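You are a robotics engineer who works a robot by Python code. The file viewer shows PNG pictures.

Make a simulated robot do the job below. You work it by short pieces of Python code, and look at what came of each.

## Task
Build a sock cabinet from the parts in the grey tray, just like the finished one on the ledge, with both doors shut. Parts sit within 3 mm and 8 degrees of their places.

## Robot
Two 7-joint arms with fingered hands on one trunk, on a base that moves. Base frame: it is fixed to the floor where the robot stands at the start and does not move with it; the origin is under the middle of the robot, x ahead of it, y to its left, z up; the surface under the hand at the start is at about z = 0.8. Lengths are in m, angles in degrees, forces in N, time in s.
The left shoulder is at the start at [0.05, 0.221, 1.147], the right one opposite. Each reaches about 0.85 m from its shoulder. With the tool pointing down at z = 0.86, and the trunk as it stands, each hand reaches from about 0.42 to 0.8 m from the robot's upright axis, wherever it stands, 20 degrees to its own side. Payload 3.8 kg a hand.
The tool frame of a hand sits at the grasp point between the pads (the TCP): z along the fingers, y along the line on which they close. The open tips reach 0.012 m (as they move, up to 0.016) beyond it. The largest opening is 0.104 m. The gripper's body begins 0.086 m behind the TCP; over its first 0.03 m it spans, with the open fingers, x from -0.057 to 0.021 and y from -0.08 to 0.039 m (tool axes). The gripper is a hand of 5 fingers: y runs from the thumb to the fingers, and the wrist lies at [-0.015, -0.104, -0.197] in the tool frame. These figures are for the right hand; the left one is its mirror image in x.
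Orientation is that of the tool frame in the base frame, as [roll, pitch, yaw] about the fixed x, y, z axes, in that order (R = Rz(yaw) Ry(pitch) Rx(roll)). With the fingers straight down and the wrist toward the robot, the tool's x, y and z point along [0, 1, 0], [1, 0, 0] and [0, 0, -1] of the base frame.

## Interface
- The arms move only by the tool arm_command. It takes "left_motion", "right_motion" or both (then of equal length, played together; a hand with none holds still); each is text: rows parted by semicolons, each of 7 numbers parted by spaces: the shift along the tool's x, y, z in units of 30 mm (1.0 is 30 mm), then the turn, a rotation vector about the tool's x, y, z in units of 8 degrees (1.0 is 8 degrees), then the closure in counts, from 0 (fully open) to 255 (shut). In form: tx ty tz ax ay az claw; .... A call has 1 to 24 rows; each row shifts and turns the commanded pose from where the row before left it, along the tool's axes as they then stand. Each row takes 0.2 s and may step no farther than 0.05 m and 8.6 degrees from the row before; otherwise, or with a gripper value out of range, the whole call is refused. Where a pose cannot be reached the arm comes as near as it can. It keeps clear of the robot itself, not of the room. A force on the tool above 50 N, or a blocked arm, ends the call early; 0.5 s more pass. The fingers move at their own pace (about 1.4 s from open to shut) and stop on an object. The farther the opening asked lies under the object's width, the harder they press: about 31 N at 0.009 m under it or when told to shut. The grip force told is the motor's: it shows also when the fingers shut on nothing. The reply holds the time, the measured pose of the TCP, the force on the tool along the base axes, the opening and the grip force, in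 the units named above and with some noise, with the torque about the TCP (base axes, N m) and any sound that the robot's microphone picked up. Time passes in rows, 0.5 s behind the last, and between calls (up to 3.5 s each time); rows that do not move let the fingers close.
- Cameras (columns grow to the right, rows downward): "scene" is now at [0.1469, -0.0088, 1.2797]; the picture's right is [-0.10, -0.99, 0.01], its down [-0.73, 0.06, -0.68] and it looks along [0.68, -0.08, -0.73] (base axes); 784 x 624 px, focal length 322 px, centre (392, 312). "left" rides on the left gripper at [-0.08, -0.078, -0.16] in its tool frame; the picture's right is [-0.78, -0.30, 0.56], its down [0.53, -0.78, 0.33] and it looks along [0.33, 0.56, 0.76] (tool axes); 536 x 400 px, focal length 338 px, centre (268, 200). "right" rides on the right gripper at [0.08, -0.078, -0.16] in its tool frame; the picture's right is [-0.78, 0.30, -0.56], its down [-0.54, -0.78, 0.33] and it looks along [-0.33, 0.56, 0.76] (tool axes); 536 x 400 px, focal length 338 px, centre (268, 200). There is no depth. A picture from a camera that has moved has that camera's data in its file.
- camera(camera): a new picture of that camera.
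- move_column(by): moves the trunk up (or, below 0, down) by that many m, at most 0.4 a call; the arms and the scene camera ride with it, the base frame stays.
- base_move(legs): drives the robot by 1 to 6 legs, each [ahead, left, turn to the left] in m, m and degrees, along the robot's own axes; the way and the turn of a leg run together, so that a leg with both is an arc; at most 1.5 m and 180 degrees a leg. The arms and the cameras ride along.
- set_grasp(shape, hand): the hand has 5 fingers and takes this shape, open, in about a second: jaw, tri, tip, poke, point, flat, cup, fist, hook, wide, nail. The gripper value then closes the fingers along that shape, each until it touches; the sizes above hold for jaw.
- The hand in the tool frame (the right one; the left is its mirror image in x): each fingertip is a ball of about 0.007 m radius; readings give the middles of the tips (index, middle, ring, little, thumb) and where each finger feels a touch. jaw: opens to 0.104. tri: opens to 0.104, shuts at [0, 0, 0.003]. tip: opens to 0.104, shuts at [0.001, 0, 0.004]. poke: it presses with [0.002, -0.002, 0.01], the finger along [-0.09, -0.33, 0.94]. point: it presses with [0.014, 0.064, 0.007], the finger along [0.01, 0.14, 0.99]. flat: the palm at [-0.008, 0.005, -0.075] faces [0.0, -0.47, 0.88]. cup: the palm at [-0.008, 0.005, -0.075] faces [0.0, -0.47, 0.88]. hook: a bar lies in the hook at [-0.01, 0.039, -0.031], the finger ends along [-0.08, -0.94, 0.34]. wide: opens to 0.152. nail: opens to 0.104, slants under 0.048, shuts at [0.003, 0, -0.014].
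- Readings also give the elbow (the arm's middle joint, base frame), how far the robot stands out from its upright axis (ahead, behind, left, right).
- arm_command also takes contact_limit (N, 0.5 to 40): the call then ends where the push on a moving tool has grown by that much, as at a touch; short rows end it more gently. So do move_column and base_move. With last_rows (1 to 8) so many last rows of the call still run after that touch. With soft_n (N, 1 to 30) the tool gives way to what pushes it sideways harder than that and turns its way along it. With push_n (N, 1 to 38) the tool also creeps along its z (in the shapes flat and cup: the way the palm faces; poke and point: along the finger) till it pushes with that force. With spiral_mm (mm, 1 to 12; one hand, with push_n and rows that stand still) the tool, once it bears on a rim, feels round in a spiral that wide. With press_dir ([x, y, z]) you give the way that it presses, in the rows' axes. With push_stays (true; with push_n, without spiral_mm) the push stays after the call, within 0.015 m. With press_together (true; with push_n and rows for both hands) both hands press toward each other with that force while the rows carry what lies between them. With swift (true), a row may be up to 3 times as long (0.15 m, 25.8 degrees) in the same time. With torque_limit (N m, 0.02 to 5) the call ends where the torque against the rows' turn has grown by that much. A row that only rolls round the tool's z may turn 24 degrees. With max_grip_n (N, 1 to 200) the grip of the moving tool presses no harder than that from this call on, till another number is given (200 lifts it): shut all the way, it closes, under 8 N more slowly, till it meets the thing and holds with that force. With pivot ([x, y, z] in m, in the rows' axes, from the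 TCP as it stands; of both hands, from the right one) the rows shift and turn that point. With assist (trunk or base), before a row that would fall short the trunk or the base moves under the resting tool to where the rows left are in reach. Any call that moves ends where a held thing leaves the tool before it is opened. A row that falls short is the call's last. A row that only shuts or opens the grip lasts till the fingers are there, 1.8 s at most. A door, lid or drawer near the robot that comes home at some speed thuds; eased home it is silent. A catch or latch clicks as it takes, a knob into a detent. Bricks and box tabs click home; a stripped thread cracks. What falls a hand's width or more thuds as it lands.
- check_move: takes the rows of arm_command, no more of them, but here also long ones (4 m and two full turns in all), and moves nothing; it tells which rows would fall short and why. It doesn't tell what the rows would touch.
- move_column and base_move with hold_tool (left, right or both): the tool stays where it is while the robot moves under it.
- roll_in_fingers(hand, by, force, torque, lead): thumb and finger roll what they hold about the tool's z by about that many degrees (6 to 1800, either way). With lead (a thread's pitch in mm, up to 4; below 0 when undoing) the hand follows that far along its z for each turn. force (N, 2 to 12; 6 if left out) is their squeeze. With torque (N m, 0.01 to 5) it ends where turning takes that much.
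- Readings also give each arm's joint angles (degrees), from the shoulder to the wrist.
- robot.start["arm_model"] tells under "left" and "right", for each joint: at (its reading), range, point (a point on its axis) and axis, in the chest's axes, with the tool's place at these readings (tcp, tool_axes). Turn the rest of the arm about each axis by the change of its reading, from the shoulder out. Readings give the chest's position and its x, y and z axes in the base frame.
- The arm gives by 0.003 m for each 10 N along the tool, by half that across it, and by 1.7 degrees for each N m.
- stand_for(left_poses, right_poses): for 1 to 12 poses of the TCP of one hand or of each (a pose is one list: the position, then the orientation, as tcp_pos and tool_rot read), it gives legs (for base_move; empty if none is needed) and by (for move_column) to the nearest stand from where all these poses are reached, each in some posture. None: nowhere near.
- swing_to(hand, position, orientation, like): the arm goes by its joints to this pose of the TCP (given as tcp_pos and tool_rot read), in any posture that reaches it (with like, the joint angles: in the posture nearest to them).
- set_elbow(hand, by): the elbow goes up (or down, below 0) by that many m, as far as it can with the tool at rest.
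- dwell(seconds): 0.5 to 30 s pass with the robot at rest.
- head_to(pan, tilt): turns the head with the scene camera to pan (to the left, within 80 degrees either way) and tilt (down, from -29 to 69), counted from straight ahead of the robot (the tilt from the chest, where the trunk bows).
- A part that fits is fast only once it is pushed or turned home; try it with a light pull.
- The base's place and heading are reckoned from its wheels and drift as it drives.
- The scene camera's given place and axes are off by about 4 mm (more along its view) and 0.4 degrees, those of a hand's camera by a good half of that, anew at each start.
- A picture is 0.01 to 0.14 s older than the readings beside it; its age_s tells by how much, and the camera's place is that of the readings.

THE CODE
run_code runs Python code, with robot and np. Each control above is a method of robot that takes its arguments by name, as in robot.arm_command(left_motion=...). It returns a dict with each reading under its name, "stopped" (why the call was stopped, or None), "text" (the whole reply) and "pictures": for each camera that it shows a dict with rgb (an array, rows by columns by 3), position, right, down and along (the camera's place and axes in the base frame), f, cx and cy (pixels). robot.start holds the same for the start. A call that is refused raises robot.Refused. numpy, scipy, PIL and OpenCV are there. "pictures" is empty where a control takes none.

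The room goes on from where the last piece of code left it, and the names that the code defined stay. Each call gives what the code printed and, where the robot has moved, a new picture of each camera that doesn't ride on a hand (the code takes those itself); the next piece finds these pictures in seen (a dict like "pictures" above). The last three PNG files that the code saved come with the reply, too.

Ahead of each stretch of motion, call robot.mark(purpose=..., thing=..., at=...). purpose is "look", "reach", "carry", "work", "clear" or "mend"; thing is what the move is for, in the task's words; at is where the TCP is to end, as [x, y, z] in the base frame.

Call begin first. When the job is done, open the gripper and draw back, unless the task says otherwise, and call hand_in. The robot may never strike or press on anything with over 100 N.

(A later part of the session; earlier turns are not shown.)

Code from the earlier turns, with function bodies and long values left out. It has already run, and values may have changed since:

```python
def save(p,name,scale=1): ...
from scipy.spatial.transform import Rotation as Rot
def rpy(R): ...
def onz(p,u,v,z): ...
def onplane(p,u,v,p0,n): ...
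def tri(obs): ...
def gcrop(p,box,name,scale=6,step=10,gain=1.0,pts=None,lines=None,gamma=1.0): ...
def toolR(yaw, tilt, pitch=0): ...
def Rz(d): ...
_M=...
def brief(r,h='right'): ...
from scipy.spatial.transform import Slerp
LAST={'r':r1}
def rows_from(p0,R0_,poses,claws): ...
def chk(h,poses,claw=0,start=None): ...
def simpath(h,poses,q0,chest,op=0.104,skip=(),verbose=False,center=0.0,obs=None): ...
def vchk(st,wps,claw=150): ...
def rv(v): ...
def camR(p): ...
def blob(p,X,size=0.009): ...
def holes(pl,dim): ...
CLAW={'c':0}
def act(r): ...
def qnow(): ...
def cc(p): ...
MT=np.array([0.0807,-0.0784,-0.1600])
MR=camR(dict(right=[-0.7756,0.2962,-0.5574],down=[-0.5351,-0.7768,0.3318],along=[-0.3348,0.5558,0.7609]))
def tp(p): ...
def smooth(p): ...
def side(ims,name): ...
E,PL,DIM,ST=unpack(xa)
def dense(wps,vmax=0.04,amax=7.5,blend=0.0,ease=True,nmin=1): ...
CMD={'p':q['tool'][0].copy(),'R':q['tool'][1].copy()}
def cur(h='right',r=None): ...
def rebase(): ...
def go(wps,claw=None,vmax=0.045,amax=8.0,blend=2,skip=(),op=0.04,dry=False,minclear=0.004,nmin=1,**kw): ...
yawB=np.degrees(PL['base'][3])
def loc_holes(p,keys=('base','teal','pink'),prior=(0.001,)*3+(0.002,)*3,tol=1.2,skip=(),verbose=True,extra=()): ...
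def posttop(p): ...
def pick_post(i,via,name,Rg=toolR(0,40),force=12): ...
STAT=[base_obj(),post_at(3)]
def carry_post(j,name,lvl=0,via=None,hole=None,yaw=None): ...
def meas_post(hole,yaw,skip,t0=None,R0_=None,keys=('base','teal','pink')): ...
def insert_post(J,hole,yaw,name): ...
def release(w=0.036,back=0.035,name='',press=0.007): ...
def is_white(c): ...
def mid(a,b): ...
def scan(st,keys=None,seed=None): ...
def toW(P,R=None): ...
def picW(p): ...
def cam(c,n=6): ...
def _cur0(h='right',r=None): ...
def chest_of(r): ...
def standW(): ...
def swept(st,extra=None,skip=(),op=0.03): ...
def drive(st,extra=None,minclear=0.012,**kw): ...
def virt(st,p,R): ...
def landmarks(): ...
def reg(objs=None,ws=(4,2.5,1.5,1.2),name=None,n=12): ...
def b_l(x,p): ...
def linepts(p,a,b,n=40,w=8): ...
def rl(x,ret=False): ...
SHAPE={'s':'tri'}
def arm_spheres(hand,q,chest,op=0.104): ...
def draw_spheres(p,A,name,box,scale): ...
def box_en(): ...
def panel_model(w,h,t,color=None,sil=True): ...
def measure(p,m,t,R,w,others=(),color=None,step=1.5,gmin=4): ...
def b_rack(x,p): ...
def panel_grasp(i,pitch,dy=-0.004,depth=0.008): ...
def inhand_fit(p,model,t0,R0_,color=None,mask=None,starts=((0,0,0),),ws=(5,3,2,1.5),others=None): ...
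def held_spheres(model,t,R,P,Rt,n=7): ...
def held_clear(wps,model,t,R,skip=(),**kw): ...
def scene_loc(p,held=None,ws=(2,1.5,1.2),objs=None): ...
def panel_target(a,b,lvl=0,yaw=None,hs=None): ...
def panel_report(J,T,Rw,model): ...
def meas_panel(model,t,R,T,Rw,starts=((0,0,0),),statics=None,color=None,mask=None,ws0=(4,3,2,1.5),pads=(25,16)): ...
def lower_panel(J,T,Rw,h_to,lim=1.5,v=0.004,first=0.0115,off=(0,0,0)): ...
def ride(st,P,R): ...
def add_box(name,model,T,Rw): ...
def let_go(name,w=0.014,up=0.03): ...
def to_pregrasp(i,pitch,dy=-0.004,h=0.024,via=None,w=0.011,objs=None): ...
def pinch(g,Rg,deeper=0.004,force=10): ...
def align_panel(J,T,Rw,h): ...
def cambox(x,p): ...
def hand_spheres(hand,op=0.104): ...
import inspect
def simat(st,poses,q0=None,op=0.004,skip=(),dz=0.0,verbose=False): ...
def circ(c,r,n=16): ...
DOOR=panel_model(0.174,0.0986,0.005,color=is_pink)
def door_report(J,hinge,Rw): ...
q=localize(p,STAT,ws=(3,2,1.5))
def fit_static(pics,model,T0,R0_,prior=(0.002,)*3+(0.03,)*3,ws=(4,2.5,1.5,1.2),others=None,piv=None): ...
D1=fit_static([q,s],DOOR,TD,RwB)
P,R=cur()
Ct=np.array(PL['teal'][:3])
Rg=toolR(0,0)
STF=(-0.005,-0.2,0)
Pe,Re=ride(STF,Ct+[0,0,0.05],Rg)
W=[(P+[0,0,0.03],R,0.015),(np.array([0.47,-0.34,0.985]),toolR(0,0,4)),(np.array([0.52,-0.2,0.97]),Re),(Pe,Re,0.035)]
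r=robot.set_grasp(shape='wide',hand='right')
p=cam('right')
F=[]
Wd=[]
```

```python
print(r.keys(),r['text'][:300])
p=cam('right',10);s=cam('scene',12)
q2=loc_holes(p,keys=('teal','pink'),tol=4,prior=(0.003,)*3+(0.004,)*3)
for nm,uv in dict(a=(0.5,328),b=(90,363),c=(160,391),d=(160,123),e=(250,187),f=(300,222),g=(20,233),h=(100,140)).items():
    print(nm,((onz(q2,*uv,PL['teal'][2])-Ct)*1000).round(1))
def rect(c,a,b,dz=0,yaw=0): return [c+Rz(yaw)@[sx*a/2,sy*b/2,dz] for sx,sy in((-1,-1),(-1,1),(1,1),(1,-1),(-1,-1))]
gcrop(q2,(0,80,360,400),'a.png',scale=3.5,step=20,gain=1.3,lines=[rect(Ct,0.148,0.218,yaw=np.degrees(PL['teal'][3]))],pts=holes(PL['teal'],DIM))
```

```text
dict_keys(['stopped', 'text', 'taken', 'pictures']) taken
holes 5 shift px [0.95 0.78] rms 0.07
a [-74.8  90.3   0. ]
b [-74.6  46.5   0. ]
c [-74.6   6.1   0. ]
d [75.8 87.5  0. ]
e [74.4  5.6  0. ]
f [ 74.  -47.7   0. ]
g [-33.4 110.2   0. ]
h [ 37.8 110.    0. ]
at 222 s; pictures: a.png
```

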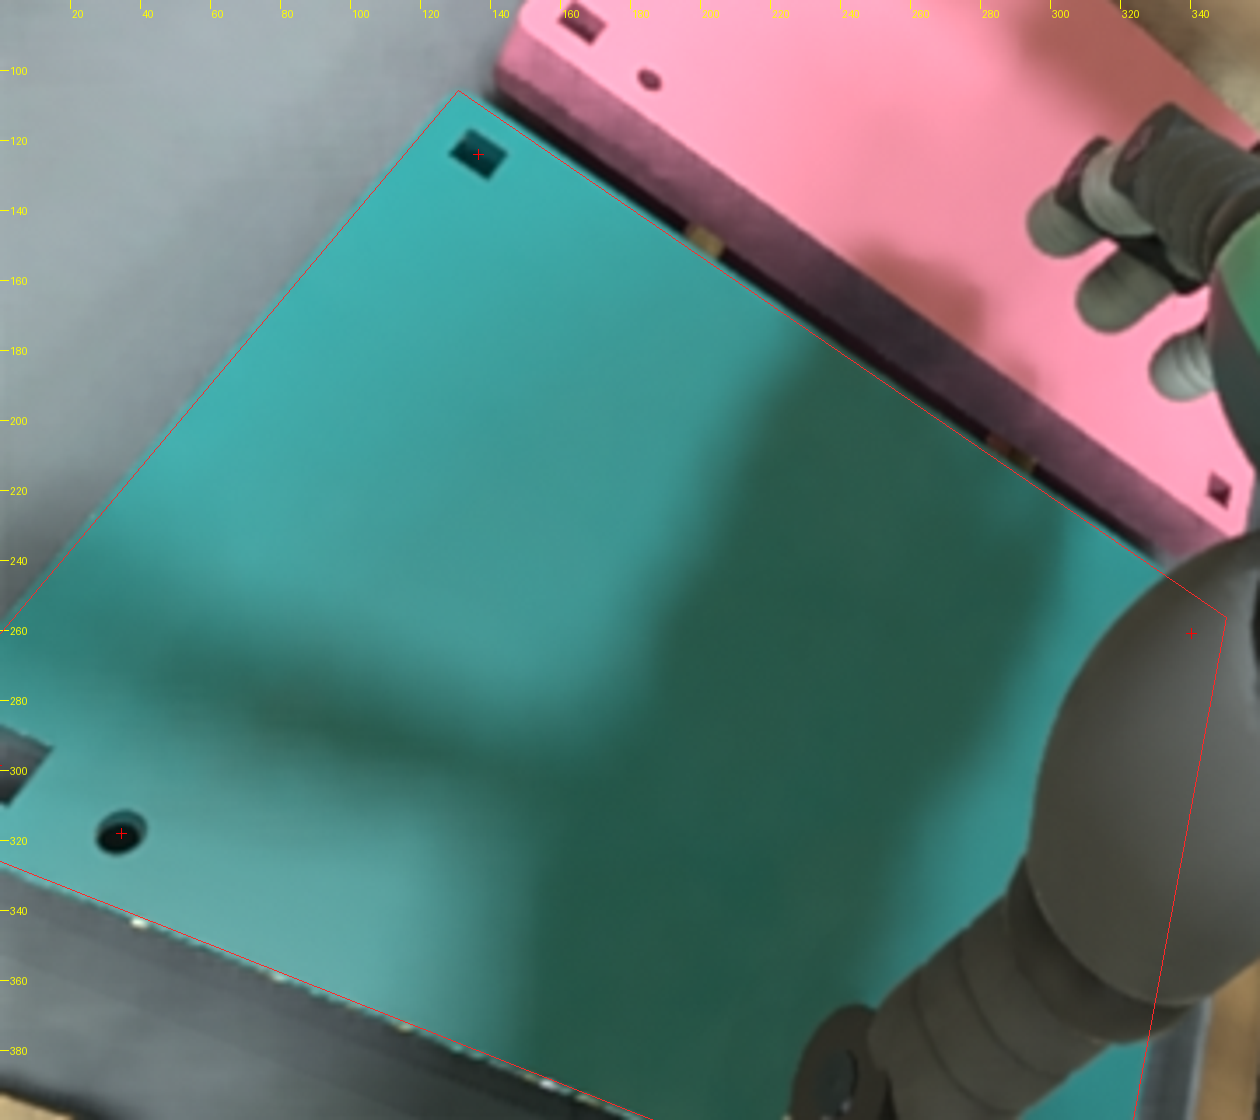

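```python
r=robot.dwell(seconds=0.5);act(r);print(r['right_fingertips'],r['right_grip_width'])
p=cam('right',6);s=cam('scene',12)
side([gcrop(p,(200,90,400,400),None,scale=3,step=20,gain=1.6),gcrop(s,(200,260,310,380),None,scale=7.5,step=20,gain=1.6)],'a.png')
```

```text
t 222.6 stop None | right [0.5385, -0.0288, 0.894] [179.8, -0.2, 90.8] F [0.4, -0.4, 0.1] w 0.1516 g 0.1 q [93.6, -5.6, -93.6, 71.9, -130.5, 78.8, -97.2]
    right_mean force: [0.2, 0.18, -0.04]
[[0.006, 0.0828, -0.014], [-0.0106, 0.0831, -0.0127], [-0.0274, 0.0838, -0.0165], [-0.0449, 0.0768, -0.0369], [0.0, -0.0842, -0.0165]] 0.1516
at 223 s; pictures: scene, a.png
```

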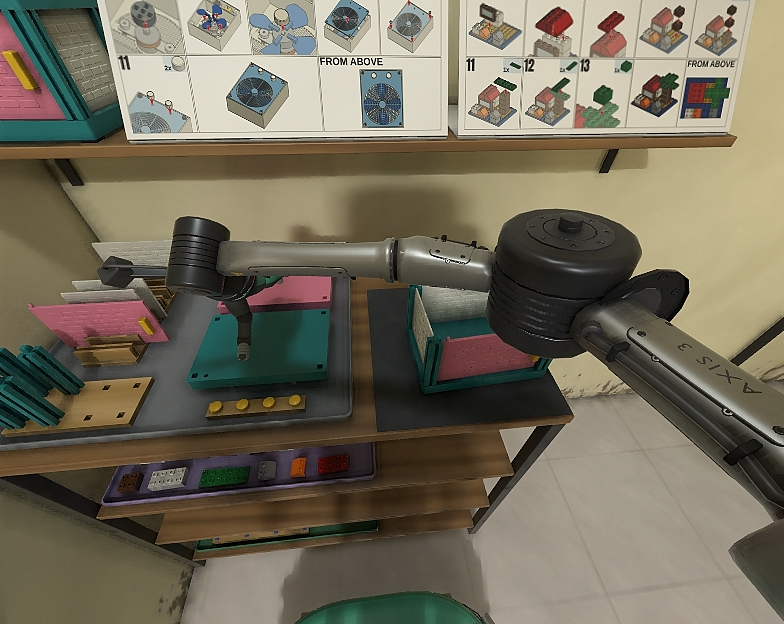

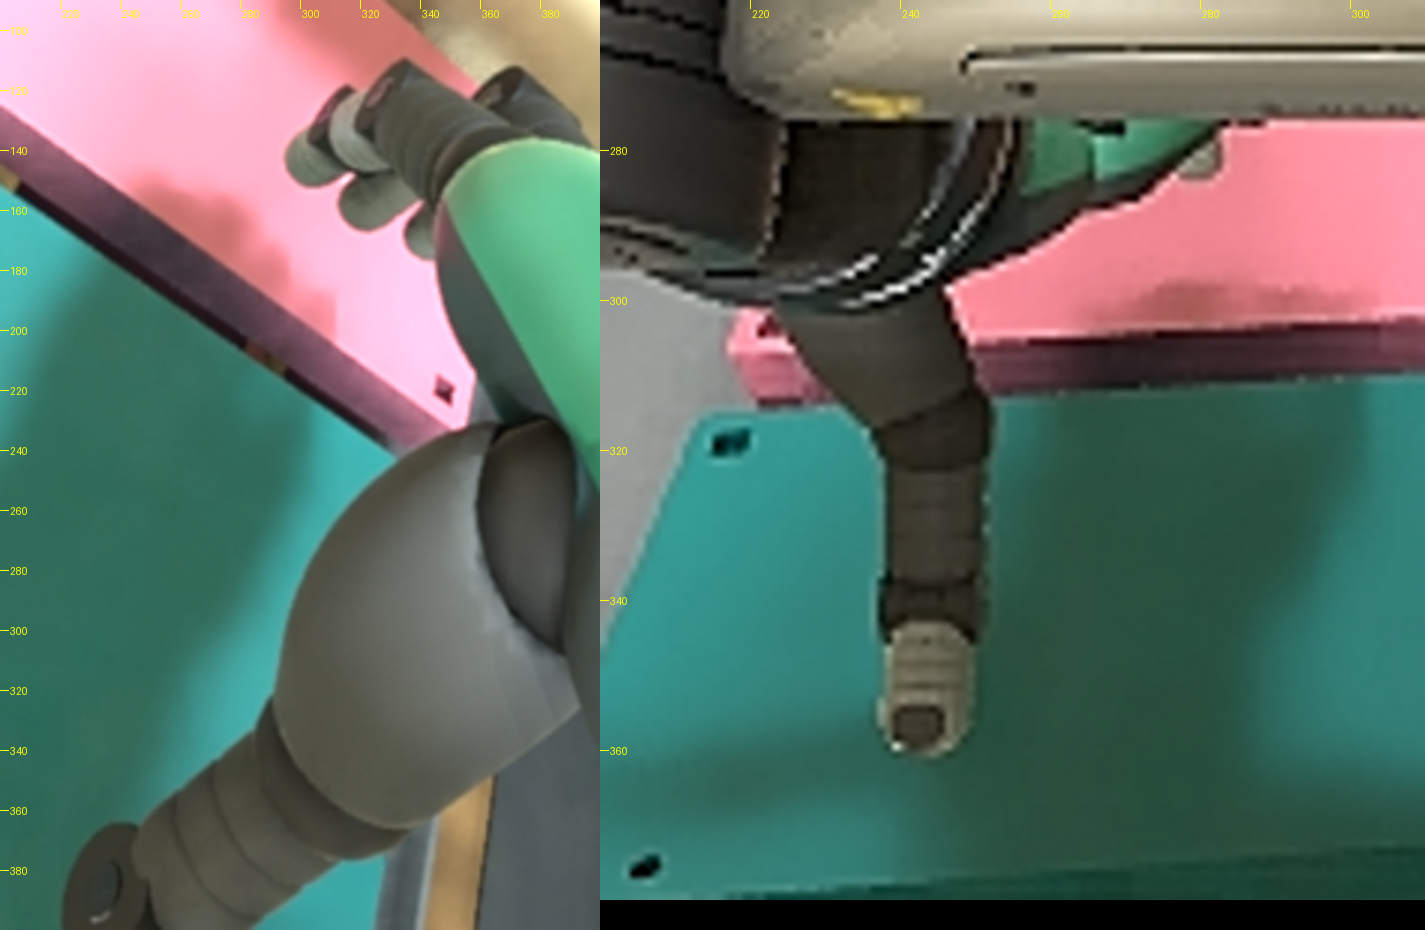

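```python
P,R=tp(p);pc=cc(p)
def intool(pic,u,v,x): return (R.T@(onplane(pic,u,v,P+R@[x,0,0],R[:,0])-P)*1000).round(1)
for x in (0.008,0.010,0.012): print('thumb IP',intool(pc,235,383,x))
print('index tip',intool(pc,304,142.5,0.006))
for x in (0.013,0.015,0.017): print('index DIP',intool(pc,309,128,x),'PIP',intool(pc,326,120,x+0.002))
sc=cc(s);print('scene thumb IP',intool(sc,244,339.5,0),'tip',intool(sc,243.2,355,0),'MCP',intool(sc,244.5,319,0))
print(tri([(pc,240,390),(sc,244,339.5)]))
```

```text
thumb IP [  8.  -62.7 -29.5]
thumb IP [ 10.  -63.  -33.2]
thumb IP [ 12.  -63.4 -36.9]
index tip [  6.   83.4 -14. ]
index DIP [ 13.  81. -28.] PIP [ 15.   70.4 -48.5]
index DIP [ 15.   76.1 -32. ] PIP [ 17.   65.8 -51.9]
index DIP [ 17.   71.3 -36. ] PIP [ 19.   61.2 -55.4]
scene thumb IP [  0.  -62.2 -27.4] tip [  0.  -82.3 -16.6] MCP [  0.  -36.3 -43.8]
(array([ 0.4744, -0.0317,  0.9199]), [array([ 3.9, -2.4]), array([-0.7,  1. ])])
at 223 s; pictures: none, as the robot has not moved
```

```python
print(E, MT, MR)
print(robot.start['left_joint angles'],robot.start['right_joint angles'],robot.start['left_tcp_pos'],robot.start['left_tool_rot'])
r=LAST['r'];print(r['left_joint angles'],cur('left')[0],rpy(cur('left')[1]),r['left_shape'])
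print(_M['left']['lo'],_M['left']['hi'])
```

```text
{'scene': array([ 0.0022, -0.0008,  0.0004,  0.001 , -0.0021, -0.0038,  0.    ,  0.    ]), 'right': array([ 0.0017,  0.0001,  0.0039, -0.0016, -0.0044,  0.0032,  0.    ,  0.    ]), 'left': array([-0.0027, -0.0002, -0.0023,  0.0028,  0.0001,  0.0015,  0.    ,  0.    ])} [ 0.0807 -0.0784 -0.16  ] [[-0.7756 -0.5352 -0.3348]
 [ 0.2962 -0.7768  0.5557]
 [-0.5575  0.3319  0.761 ]]
[48.9, 11.8, -8.3, 108.6, 13.0, -110.3, 12.2] [76.0, 51.7, -38.9, 117.5, -119.6, 103.0, -133.4] [0.5609, 0.2013, 1.0077] [-180.0, 0.1, 90.1]
[-48.6, 8.3, -1.4, 86.0, 10.0, 9.9, -8.5] [0.0648 0.0491 0.4649] [178.4     -3.8     84.4047] jaw
[ -66.  -23. -147.    2. -164. -115. -172.] [170. 147. 147. 144. 164. 115. 172.]
at 223 s; pictures: none, as the robot has not moved
```

```python
Sx=np.diag([-1,1,1.]);MTL=Sx@MT;MRL=Sx@MR@Sx
def tpL(p):
    R=camR(p)@MRL.T;u,_,v=np.linalg.svd(R);R=u@v;return np.array(p['position'])-R@MTL,R
def meanpose(h,n=6):
    Ps=[];Rs=[]
    for i in range(n):
        p=picW(robot.camera(camera=h)['pictures'][h]);P,R=(tp if h=='right' else tpL)(p);Ps.append(P);Rs.append(R)
    return np.mean(Ps,0),Rot.from_matrix(np.array(Rs)).mean().as_matrix()
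CL={}
def rebaseL():
    P1,R1_=meanpose('left');P2,R2_=_cur0('left',LAST['r']);CL['p']=(P1+P2)/2;CL['R']=R1_@rv(Rot.from_matrix(R1_.T@R2_).as_rotvec()/2)
def curL(): return CL['p'].copy(),CL['R'].copy()
def qL(): return np.array(LAST['r']['left_joint angles'])
def resample(s,ps,n):
    A=[s]+list(ps);P=np.array([a[0] for a in A]);sl=Slerp(np.arange(len(A)),Rot.from_matrix(np.array([a[1] for a in A])))
    t=np.linspace(0,len(A)-1,n+1)[1:];return [(np.array([np.interp(x,np.arange(len(A)),P[:,j]) for j in range(3)]),sl(x).as_matrix()) for x in t]
def chk2(pl,pr,cl=0,cr=0,sl=None,sr=None):
    o=robot.check_move(left_motion=rows_from(*(sl or curL()),pl,cl),right_motion=rows_from(*(sr or cur()),pr,cr));return o['text'][:400]
def run2(pl,pr,cl=0,cr=0,**kw):
    r=robot.arm_command(left_motion=rows_from(*curL(),pl,cl),right_motion=rows_from(*cur(),pr,cr),**kw);act(r);brief(r,'left');CLAW['c']=cr if np.isscalar(cr) else cr[-1]
    CMD['p'],CMD['R']=np.array(pr[-1][0],float),pr[-1][1];CL['p'],CL['R']=np.array(pl[-1][0],float),pl[-1][1]
    if r['stopped'] or 'push_n' in kw or 'soft_n' in kw: rebase();rebaseL()
    return r
rebaseL();print(curL()[0],rpy(curL()[1]),meanpose('left')[0])
SHAPE['s']='jaw'
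def ends(C,yaw,gap=0.0,depth=0.010,tl=4,tr=4,pitch=0):
    Z=Rz(yaw);o=[]
    for sg,tilt in((1,tl),(-1,tr)):
        R=toolR(yaw+sg*2.6,tilt,pitch);mid=np.array([-sg*0.003,-0.0005,0.0025])
        o.append((np.array(C)+Z@[0,sg*(0.1098+0.0072+gap),-depth]-R@mid,R))
    return o
yawT=np.degrees(PL['teal'][3])
GL,GR=ends(Ct,yawT,0.004);print(GL[0],GR[0])
def wp(w,pitch,yaw=0):
    R=toolR(yaw,0,pitch);return (np.array(w)-R@[0.015,-0.104,-0.197],R)
WL=[wp((0.07,0.11,0.84),28),wp((0.14,0.14,0.93),52),wp((0.29,0.125,1.04),30),(GL[0]+[0,0,0.06],GL[1])]
print([w[0].round(3) for w in WL])
pl=dense([curL()]+WL,0.048,8.3,blend=2);print(len(pl))
print(simpath('left',pl,qL(),chest_of(LAST['r']),verbose=True))
print(chk('left',pl[::-1][::2][::-1],0,start=curL()))
```

```text
[0.0654 0.0489 0.4658] [178.3022  -3.7638  84.4035] [0.0659 0.0486 0.4667]
[0.5389 0.0908 0.836 ] [ 0.5395 -0.1572  0.8356]
[array([0.254, 0.095, 0.715]), array([0.359, 0.125, 0.891]), array([0.479, 0.11 , 0.921]), array([0.539, 0.091, 0.896])]
20
[0.072 0.051 0.475] [-50.   8.  -1.  88.  10.   9.  -8.] 0.0 [-0.181  0.065  0.966] {}
[0.093 0.056 0.502] [-52.   9.  -0.  95.  11.   9.  -7.] 0.0 [-0.188  0.07   0.977] {}
[0.12  0.062 0.538] [-56.  11.   1. 102.  12.   8.  -6.] 0.0 [-0.196  0.077  0.991] {}
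[0.148 0.069 0.575] [-58.  12.   3. 109.  13.   7.  -5.] 0.0 [-0.202  0.083  1.002] {}
[0.176 0.076 0.611] [-60.  13.   5. 115.  14.   6.  -4.] 0.0 [-0.205  0.089  1.011] {}
[0.203 0.083 0.648] [-61.  13.   8. 121.  16.   6.  -2.] 0.0 [-0.207  0.093  1.017] {}
[0.231 0.089 0.684] [-62.  14.  10. 126.  17.   4.  -1.] 0.0 [-0.207  0.097  1.02 ] {}
[0.257 0.096 0.721] [-62.  14.  13. 131.  18.   4.   0.] 0.0 [-0.207  0.102  1.022] {}
[0.281 0.103 0.76 ] [-62.  15.  15. 134.  20.   5.   2.] 0.0 [-0.205  0.106  1.022] {'table': 0.023}
[0.304 0.109 0.799] [-61.  16.  18. 137.  21.   6.   3.] 0.0 [-0.202  0.111  1.019] {'table': 0.024}
[0.328 0.116 0.838] [-59.  16.  21. 140.  22.   6.   4.] 0.0 [-0.196  0.115  1.011] {}
[0.353 0.121 0.874] [-55.  17.  24. 142.  24.   3.   5.] 0.0 [-0.185  0.12   0.995] {}
[0.387 0.121 0.897] [-46.  19.  25. 144.  25. -10.   6.] 0.0 [-0.157  0.127  0.962] {}
[0.429 0.116 0.909] [-30.  22.  23. 143.  24. -32.   9.] 0.0 [-0.096  0.143  0.919] {}
[0.467 0.111 0.916] [-14.  28.  18. 139.  23. -51.  13.] 0.0 [-0.024  0.168  0.899] {}
[0.492 0.106 0.916] [ -2.  33.  11. 134.  23. -64.  17.] 0.0 [0.035 0.185 0.9  ] {'rack': 0.026}
[0.508 0.101 0.909] [  9.  35.   4. 128.  24. -75.  19.] 0.0 [0.082 0.194 0.908] {'rack': 0.014}
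[0.523 0.096 0.903] [ 20.  36.  -3. 121.  25. -83.  20.] 0.0 [0.126 0.193 0.919] {'rack': 0.007}
[0.535 0.092 0.898] [ 28.  35.  -8. 115.  25. -89.  20.] 0.0 [0.156 0.188 0.927] {'rack': 0.009}
[0.539 0.091 0.896] [ 30.  35.  -9. 112.  25. -91.  20.] 0.0 [0.166 0.184 0.93 ] {'rack': 0.009}
({'table': 0.023, 'rack': 0.007, 'plates': 0.041}, 'err', np.float64(0.0), 'margin', 0, array([ 30.,  35.,  -9., 112.,  25., -91.,  20.]))
every row is in reach
at 223 s; pictures: scene
```

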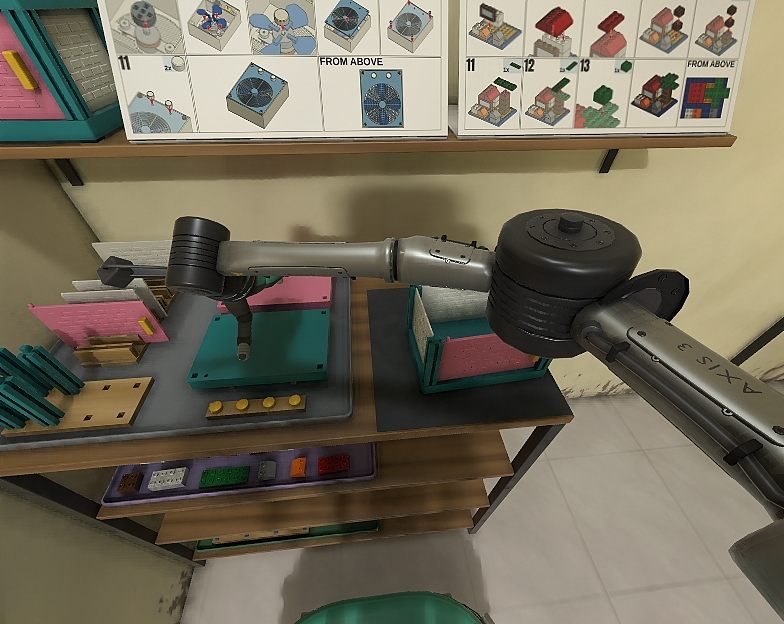

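```python
WL=[wp((0.07,0.115,0.835),29),wp((0.14,0.15,0.915),55),wp((0.29,0.11,1.055),30),(GL[0]+[0,-0.002,0.078],GL[1])]
pl=dense([curL()]+WL,0.048,8.3,blend=2);print(len(pl))
sim=simpath('left',pl,qL(),chest_of(LAST['r']));print(sim)
rebase()
pr=dense([cur(),(GR[0]+[0,0,0.078],GR[1])],0.02,3,blend=2);pr=pr+[pr[-1]]*(len(pl)-len(pr));print(len(pr))
print(simpath('right',pr,qnow(),chest_of(LAST['r'])))
ck=chk2(pl,pr);print(ck)
dl=dense([pl[-1],GL],0.02);dr=dense([pr[-1],GR],0.02)
print(chk2([pl[6],pl[11],pl[14],pl[-1],GL],[pr[6],pr[11],pr[14],pr[-1],GR]))
print(simpath('left',dl,sim[-1],chest_of(LAST['r']),verbose=True))
```

```text
20
({'table': 0.019, 'rack': 0.015}, 'err', np.float64(0.0), 'margin', 0, array([ 32.,  33.,  -9., 113.,  25., -94.,  19.]))
20
({'plates': 0.04}, 'err', np.float64(0.0), 'margin', 19, array([  95.,   20.,  -92.,   97., -130.,   78.,  -95.]))
every row is in reach
left fingertips at the last pose, as now bent (base frame): [[0.597, 0.091, 0.912], [0.597, 0.109, 0.912], [0.597, 0.125, 0.917], [0.594, 0.139, 0.937], [0.48, 0.091, 0.913]]
right fingertips at the last pose, as now bent (base frame): [[0.627, -0.151, 0.928], [0.627, -0.168, 0.926], [0.627, -0.184, 0.929], [0.62, -0.203, 0.947], [0.461, -0.151, 0.929]]
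every row is in reach
left fingertips at the last pose, as now bent (base frame): [[0.597, 0.093, 0.833], [0.597, 0.11, 0.833], [0.597, 0.127, 0.839], [0.594, 0.141, 0.859], [0.48, 0.092, 0.835]]
right fingertips at the last pose, as now bent (base frame): [[0.627, -0.151, 0.85], [0.627, -0.168, 0.848], [0.628, -0.184, 0.851], [0.62, -0.203, 0.87], [0.461, -0.151, 0.852]]
[0.539 0.089 0.904] [ 31.  33.  -9. 113.  25. -93.  19.] 0.0 [0.171 0.179 0.928] {'rack': 0.013}
[0.539 0.09  0.885] [ 29.  33.  -9. 112.  24. -90.  19.] 0.0 [0.162 0.178 0.923] {'rack': 0.009, 'plates': 0.03}
[0.539 0.09  0.865] [ 27.  33.  -9. 111.  23. -87.  19.] 0.0 [0.153 0.178 0.918] {'rack': 0.007, 'plates': 0.011}
[0.539 0.091 0.846] [ 25.  33.  -9. 110.  22. -84.  19.] 0.0 [0.145 0.176 0.914] {'table': 0.031, 'rack': 0.007, 'plates': -0.001}
[0.539 0.091 0.836] [ 24.  33. -10. 110.  21. -82.  19.] 0.0 [0.142 0.176 0.912] {'table': 0.021, 'rack': 0.007, 'plates': -0.001}
({'table': 0.021, 'rack': 0.007, 'plates': -0.001}, 'err', np.float64(0.0), 'margin', 22, array([ 24.,  33., -10., 110.,  21., -82.,  19.]))
at 223 s; pictures: scene
```

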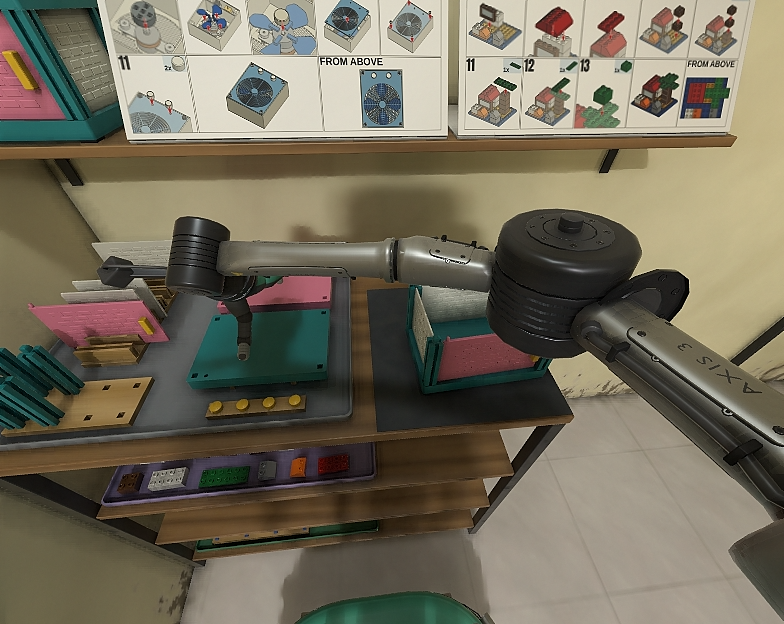

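```python
WL=[wp((0.07,0.12,0.835),30),wp((0.135,0.15,0.91),54),wp((0.245,0.135,0.975),42),(GL[0]+[-0.01,-0.004,0.085],toolR(2.6,4,6)),(GL[0]+[0,-0.002,0.075],GL[1])]
pl=dense([curL()]+WL,0.048,8.3,blend=1.5);print(len(pl))
sim=simpath('left',pl,qL(),chest_of(LAST['r']));print(sim)
CS=np.array(PL['base'][:3])+[0,0,0.121]
seq=[ends(Ct,yawT),ends(Ct+[0,0,0.13],yawT),ends((Ct+CS)/2+[0,0,0.085],2),ends(CS+[0,0,0.025],yawB),ends(CS,yawB)]
print(chk2([pl[6],pl[11],pl[14],pl[-1]]+[s_[0] for s_ in seq],[pr[6],pr[11],pr[14],pr[-1]]+[s_[1] for s_ in seq]))
print(simpath('left',dense([pl[-1]]+[s_[0] for s_ in seq]),sim[-1],chest_of(LAST['r']),skip=('plates',),verbose=True))
print(simpath('right',dense([cur(),pr[-1]]+[s_[1] for s_ in seq]),qnow(),chest_of(LAST['r']),skip=('plates',)))
```

```text
20
({'table': 0.016, 'rack': 0.014, 'plates': 0.045}, 'err', np.float64(0.0), 'margin', 5, array([ 32.,  30.,  -7., 113.,  23., -95.,  16.]))
every row is in reach
left fingertips at the last pose, as now bent (base frame): [[0.566, -0.278, 0.94], [0.565, -0.261, 0.94], [0.564, -0.244, 0.945], [0.559, -0.231, 0.965], [0.449, -0.287, 0.941]]
right fingertips at the last pose, as now bent (base frame): [[0.611, -0.512, 0.957], [0.612, -0.529, 0.955], [0.614, -0.545, 0.958], [0.608, -0.564, 0.976], [0.445, -0.523, 0.959]]
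[0.539 0.088 0.892] [ 29.  30.  -7. 112.  22. -92.  16.] 0.0 [0.166 0.166 0.917] {'rack': 0.011}
[0.539 0.087 0.855] [ 25.  30.  -8. 111.  20. -86.  17.] 0.0 [0.15  0.163 0.908] {'table': 0.04, 'rack': 0.01}
[0.539 0.087 0.855] [ 25.  30.  -8. 111.  20. -86.  17.] 0.0 [0.15  0.163 0.908] {'table': 0.04, 'rack': 0.011}
[0.539 0.087 0.893] [ 29.  30.  -7. 112.  22. -92.  16.] 0.0 [0.167 0.165 0.917] {'rack': 0.013}
[0.539 0.087 0.931] [ 34.  30.  -7. 113.  23. -98.  16.] 0.0 [0.186 0.166 0.929] {'rack': 0.027}
[0.538 0.08  0.963] [  39.   30.   -8.  114.   24. -103.   17.] 0.0 [0.205 0.164 0.94 ] {}
[0.535 0.046 0.968] [  42.   27.  -12.  115.   21. -106.   20.] 0.0 [0.216 0.15  0.94 ] {}
[0.532 0.009 0.97 ] [  44.   24.  -17.  116.   18. -108.   24.] 0.0 [0.227 0.132 0.939] {}
[ 0.528 -0.029  0.971] [  46.   20.  -22.  116.   15. -110.   28.] 0.0 [0.239 0.113 0.94 ] {}
[ 0.525 -0.066  0.973] [  48.   16.  -27.  115.   11. -112.   32.] 0.0 [0.249 0.091 0.942] {}
[ 0.521 -0.104  0.974] [  50.   12.  -31.  113.    8. -114.   35.] 0.0 [0.259 0.069 0.945] {}
[ 0.518 -0.141  0.973] [  52.    8.  -35.  110.    6. -115.   38.] 0.0 [0.266 0.045 0.949] {}
[ 0.514 -0.179  0.972] [  55.    5.  -41.  107.    6. -115.   44.] 0.0 [0.277 0.03  0.96 ] {}
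[ 0.51  -0.216  0.97 ] [  58.    2.  -46.  102.    7. -115.   49.] 0.0 [0.286 0.01  0.972] {}
[ 0.507 -0.254  0.969] [  60.   -4.  -49.   97.    5. -115.   52.] 0.0 [ 0.288 -0.018  0.98 ] {'post2_0': 0.035, 'post0_0': 0.039}
[ 0.504 -0.282  0.959] [  60.   -7.  -51.   92.    3. -113.   55.] 0.0 [ 0.286 -0.038  0.983] {'post2_0': 0.009, 'post0_0': 0.012, 'sideL0': 0.022, 'back0': 0.026, 'door0': 0.035}
[ 0.504 -0.284  0.943] [  59.   -7.  -52.   92.    3. -112.   55.] 0.0 [ 0.282 -0.036  0.976] {'post2_0': -0.004, 'post0_0': -0.0, 'sideL0': 0.006, 'back0': 0.015, 'door0': 0.025}
({'table': 0.04, 'rack': 0.01, 'post2_0': -0.004, 'post0_0': -0.0, 'sideL0': 0.006, 'back0': 0.015, 'door0': 0.025}, 'err', np.float64(0.0), 'margin', 0, array([  59.,   -7.,  -52.,   92.,    3., -112.,   55.]))
({'table': 0.032, 'post3_0': -0.003, 'post2_0': 0.023, 'post1_0': -0.001, 'post0_0': 0.029, 'sideL0': 0.033, 'sideR0': 0.004, 'back0': 0.015, 'door0': 0.023}, 'err', np.float64(0.0), 'margin', 22, array([  94.,   81.,  -87.,  113., -109.,   56., -143.]))
at 223 s; pictures: scene
```

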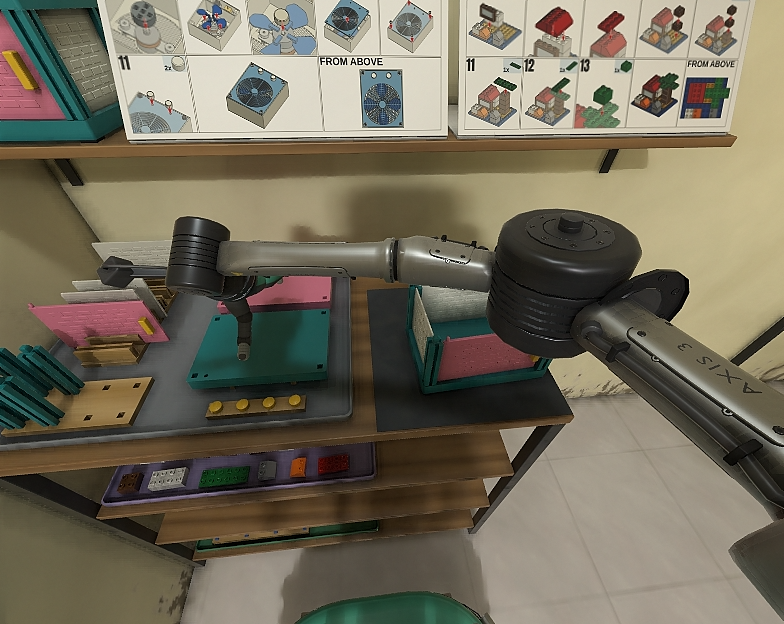

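```python
robot.mark(purpose="reach",thing="teal shelf in the grey tray, one hand at each end",at=[float(v) for v in GR[0]])
r=robot.set_grasp(shape='jaw',hand='right');act(r);CLAW['c']=0;SHAPE['s']='jaw'
pr=dense([cur(),(GR[0]+[0,0,0.075],GR[1])],0.018,3,blend=2);pr=pr+[pr[-1]]*(len(pl)-len(pr))
r=run2(pl,pr)
print(r['left_fingertips'],r['right_fingertips'],r['left_elbow'])
a=cam('left');b=cam('right');side([gcrop(a,(0,0,536,400),None,scale=1.6,step=40),gcrop(b,(0,0,536,400),None,scale=1.6,step=40)],'a.png')
```

```text
t 223.5 stop None | right [0.5384, -0.0287, 0.894] [179.8, -0.2, 90.8] F [-0.6, -0.2, -0.8] w 0.1037 g 0.1 q [93.6, -5.6, -93.6, 71.9, -130.5, 78.8, -97.2]
t 228.0 stop None | right [0.5437, -0.1527, 0.9109] [180.0, -4.3, 88.1] F [0.5, 0.0, -0.1] w 0.103 g 0.2 q [95.1, 20.3, -92.6, 96.9, -130.0, 77.6, -94.1]
    right joints allow a turn about the tool's z of: [100.0, -50.0]
t 228.0 stop None | left [0.5391, 0.0933, 0.9116] [-179.8, -3.8, 93.2] F [-0.1, 0.7, 1.0] w 0.1036 g 0.1 q [31.6, 31.0, -6.7, 112.9, 23.7, -94.8, 16.6]
[[-0.005, 0.0583, 0.0033], [0.0106, 0.0593, 0.0032], [0.0286, 0.06, -0.0007], [0.0437, 0.0569, -0.0192], [-0.0001, -0.059, 0.002]] [[0.0059, 0.0577, 0.0035], [-0.011, 0.0596, 0.004], [-0.0278, 0.0591, -0.0001], [-0.0413, 0.0544, -0.0167], [0.0005, -0.0604, 0.0022]] [0.1723, 0.1709, 0.9229]
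at 228 s; pictures: scene, a.png
```

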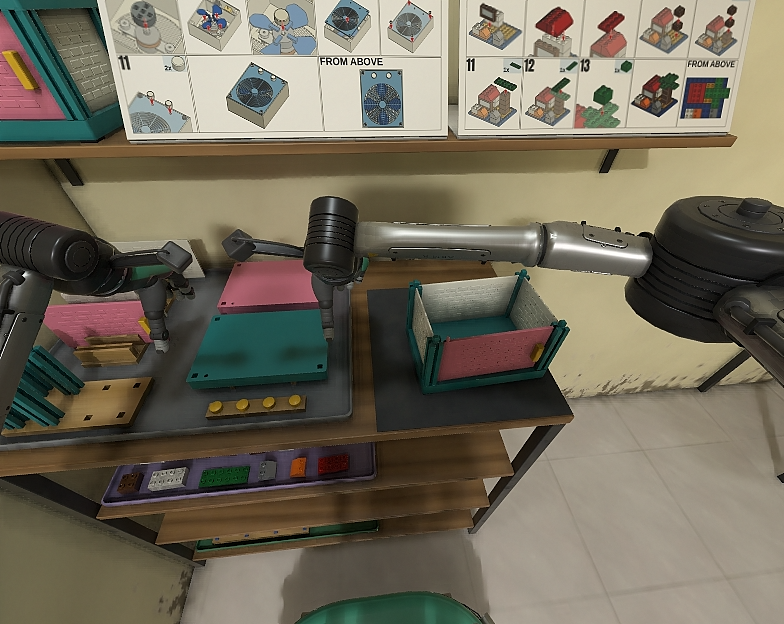

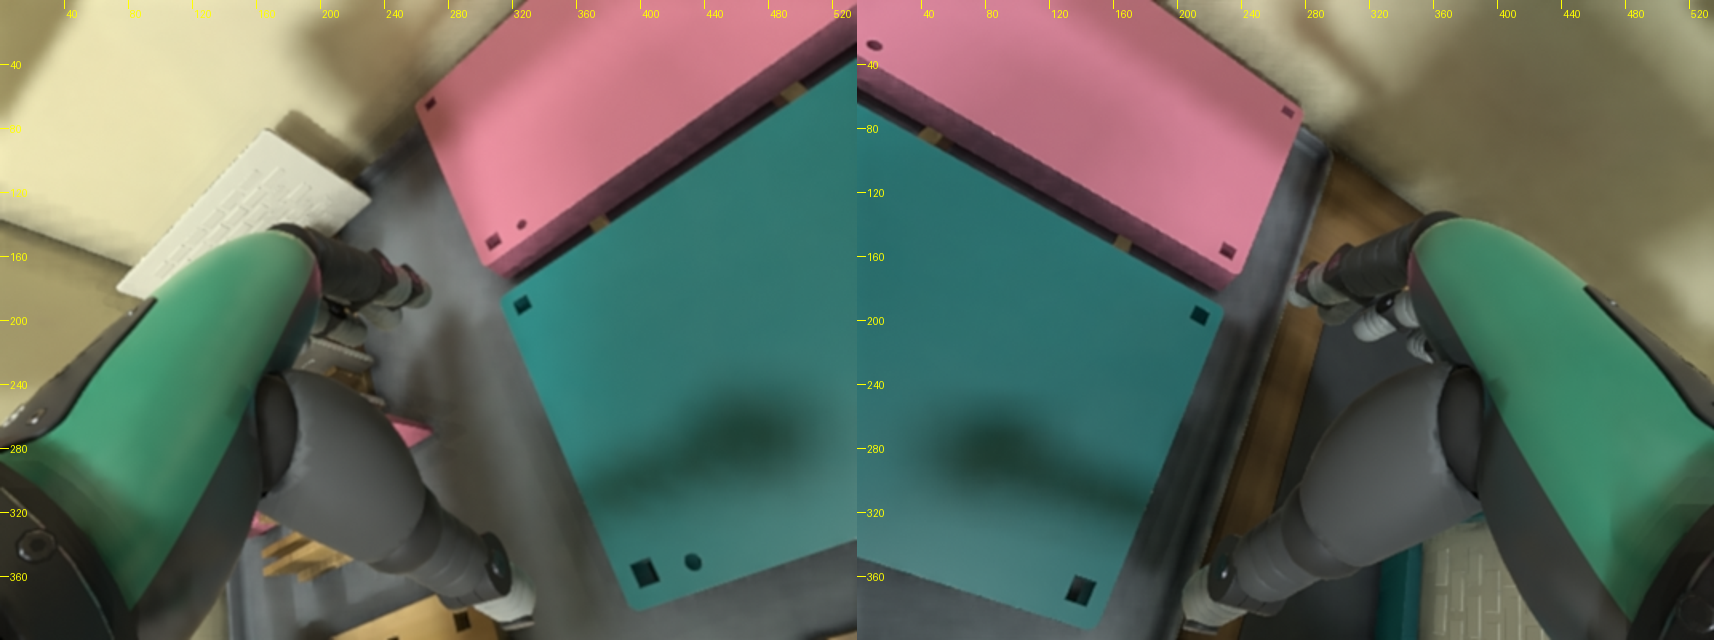

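```python
def loc_hand(h,keys=('teal','pink'),objs=None,tol=6,n=8,p=None):
    p=p or cam(h,n);q=cc(p);q2=loc_holes(p,keys=keys,tol=tol,prior=(0.003,)*3+(0.003,)*3)
    P,R=(tp if h=='right' else tpL)(p);D=camR(q2)@camR(q).T;u,_,v=np.linalg.svd(D);D=u@v
    q2['tool']=(np.array(q2['position'])+D@(P-q['position']),D@R);print(h,'delta',((q2['tool'][0]-P)*1000).round(1),np.degrees(Rot.from_matrix(D).as_rotvec()).round(2));return q2
ql=loc_hand('left');qr=loc_hand('right')
print((ql['tool'][0]-GL[0])*1000,(qr['tool'][0]-GR[0])*1000)
ft=lambda q,h:np.array([q['tool'][0]+q['tool'][1]@v for v in LAST['r'][h+'_fingertips']])
side([gcrop(ql,(200,140,400,400),None,scale=3.2,step=20,pts=np.r_[ft(ql,'left'),holes(PL['teal'],DIM)]),gcrop(qr,(130,60,330,400),None,scale=2.6,step=20,pts=np.r_[ft(qr,'right'),holes(PL['teal'],DIM)])],'a.png')
s=loc_holes(cam('scene',12),keys=('teal','pink'))
for z in (0.805,0.812,0.819,0.826): print(z,onz(qr,245,262,z),onz(qr,272,160,z),onz(s,351,380,z))
gcrop(s,(320,340,380,430),'b.png',scale=9,step=10)
```

```text
holes 6 shift px [ 2.53 -0.74] rms 0.09
left delta [ 0.  -1.8 -0.6] [-0.01  0.14  0.07]
holes 5 shift px [ 1.37 -1.16] rms 0.07
right delta [ 0.4 -0.3  1.6] [-0.06 -0.09 -0.05]
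[-1.204  -2.6123 75.6751] [ 0.4466  0.1223 75.6576]
holes 7 shift px [ 0.35 -0.08] rms 0.14
0.805 [ 0.5815 -0.1877  0.805 ] [ 0.7013 -0.1802  0.805 ] [ 0.4702 -0.1804  0.805 ]
0.812 [ 0.5785 -0.1851  0.812 ] [ 0.6952 -0.1778  0.812 ] [ 0.4655 -0.1809  0.812 ]
0.819 [ 0.5756 -0.1825  0.819 ] [ 0.6891 -0.1754  0.819 ] [ 0.4607 -0.1813  0.819 ]
0.826 [ 0.5726 -0.1798  0.826 ] [ 0.683  -0.1729  0.826 ] [ 0.4559 -0.1818  0.826 ]
at 228 s; pictures: a.png, b.png
```

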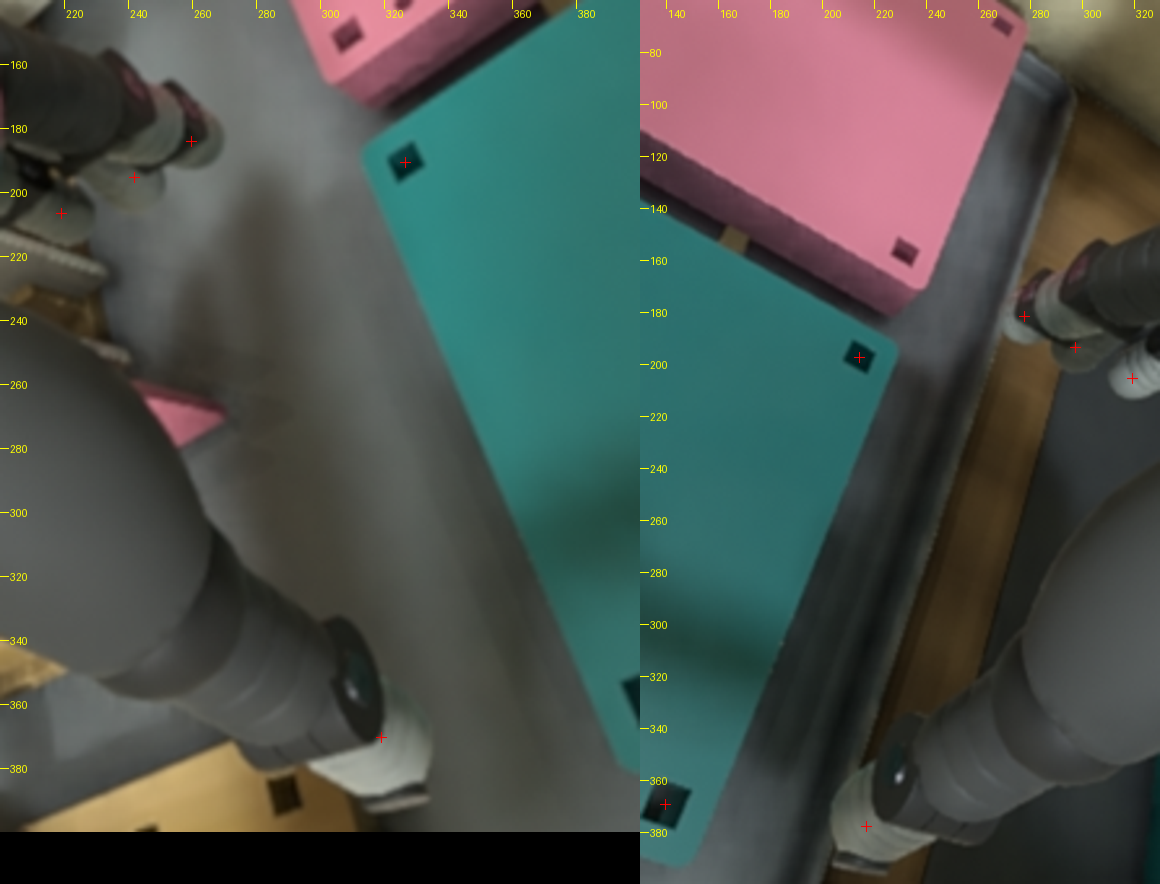

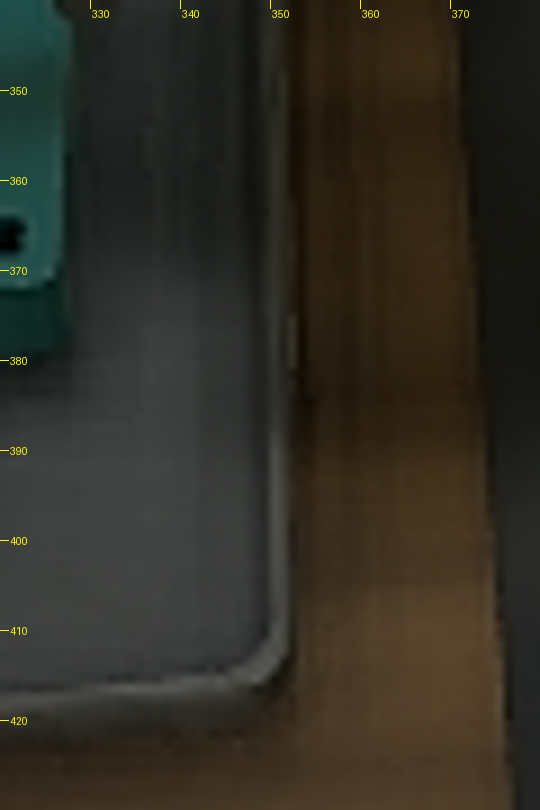

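```python
CL['p'],CL['R']=ql['tool'][0].copy(),ql['tool'][1].copy();CMD['p'],CMD['R']=qr['tool'][0].copy(),qr['tool'][1].copy()
GL,GR=ends(Ct,yawT,0.003)
pl=dense([curL(),(GL[0]+[0,0,0.04],GL[1]),GL],0.005,3,blend=0,ease=False);pr=resample(cur(),dense([cur(),(GR[0]+[0,0,0.04],GR[1]),GR],0.005,3,blend=0,ease=False),len(pl))
r=run2(pl,pr,contact_limit=3)
ql=loc_hand('left');qr=loc_hand('right')
print((ql['tool'][0]-GL[0])*1000,(qr['tool'][0]-GR[0])*1000);print(((ft(ql,'left')-Ct)*1000).round(1),((ft(qr,'right')-Ct)*1000).round(1))
side([gcrop(ql,(160,100,460,400),None,scale=2.8,step=20,gain=1.3),gcrop(qr,(76,100,376,400),None,scale=2.8,step=20,gain=1.3)],'a.png')
```

```text
t 231.9 stop None | right [0.5436, -0.1517, 0.8357] [180.0, -3.6, 88.1] F [-1.2, -0.5, 0.2] w 0.103 g 0.1 q [89.1, 18.6, -98.0, 93.4, -137.1, 72.1, -90.6]
    right joints allow a turn about the tool's z of: [90.0, -50.0]
t 231.9 stop None | left [0.5419, 0.0967, 0.8357] [179.6, -4.2, 93.3] F [1.0, 0.0, -0.8] w 0.1036 g 0.0 q [22.9, 30.3, -7.8, 109.5, 19.7, -82.6, 16.6]
holes 6 shift px [ 0.63 -0.19] rms 0.06
left delta [-0.3 -0.6  0.5] [0.   0.08 0.06]
holes 1 shift px [-0.67  1.9 ] rms 0.0
right delta [-1.  -0.2 -0.7] [-0.    0.01 -0.  ]
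[0.8033 0.7454 0.2157] [ 0.617  -1.0993 -0.8021]
[[ 59.4 121.6 -10.3]
 [ 59.6 137.2  -9.1]
 [ 59.4 154.9  -3.9]
 [ 55.5 168.5  15.6]
 [-58.  120.8  -9.5]] [[  59.2 -120.5  -11.7]
 [  60.4 -137.4  -13.3]
 [  59.2 -154.4  -10.3]
 [  53.9 -168.7    5.4]
 [ -59.1 -121.2  -10.6]]
at 232 s; pictures: scene, a.png
```

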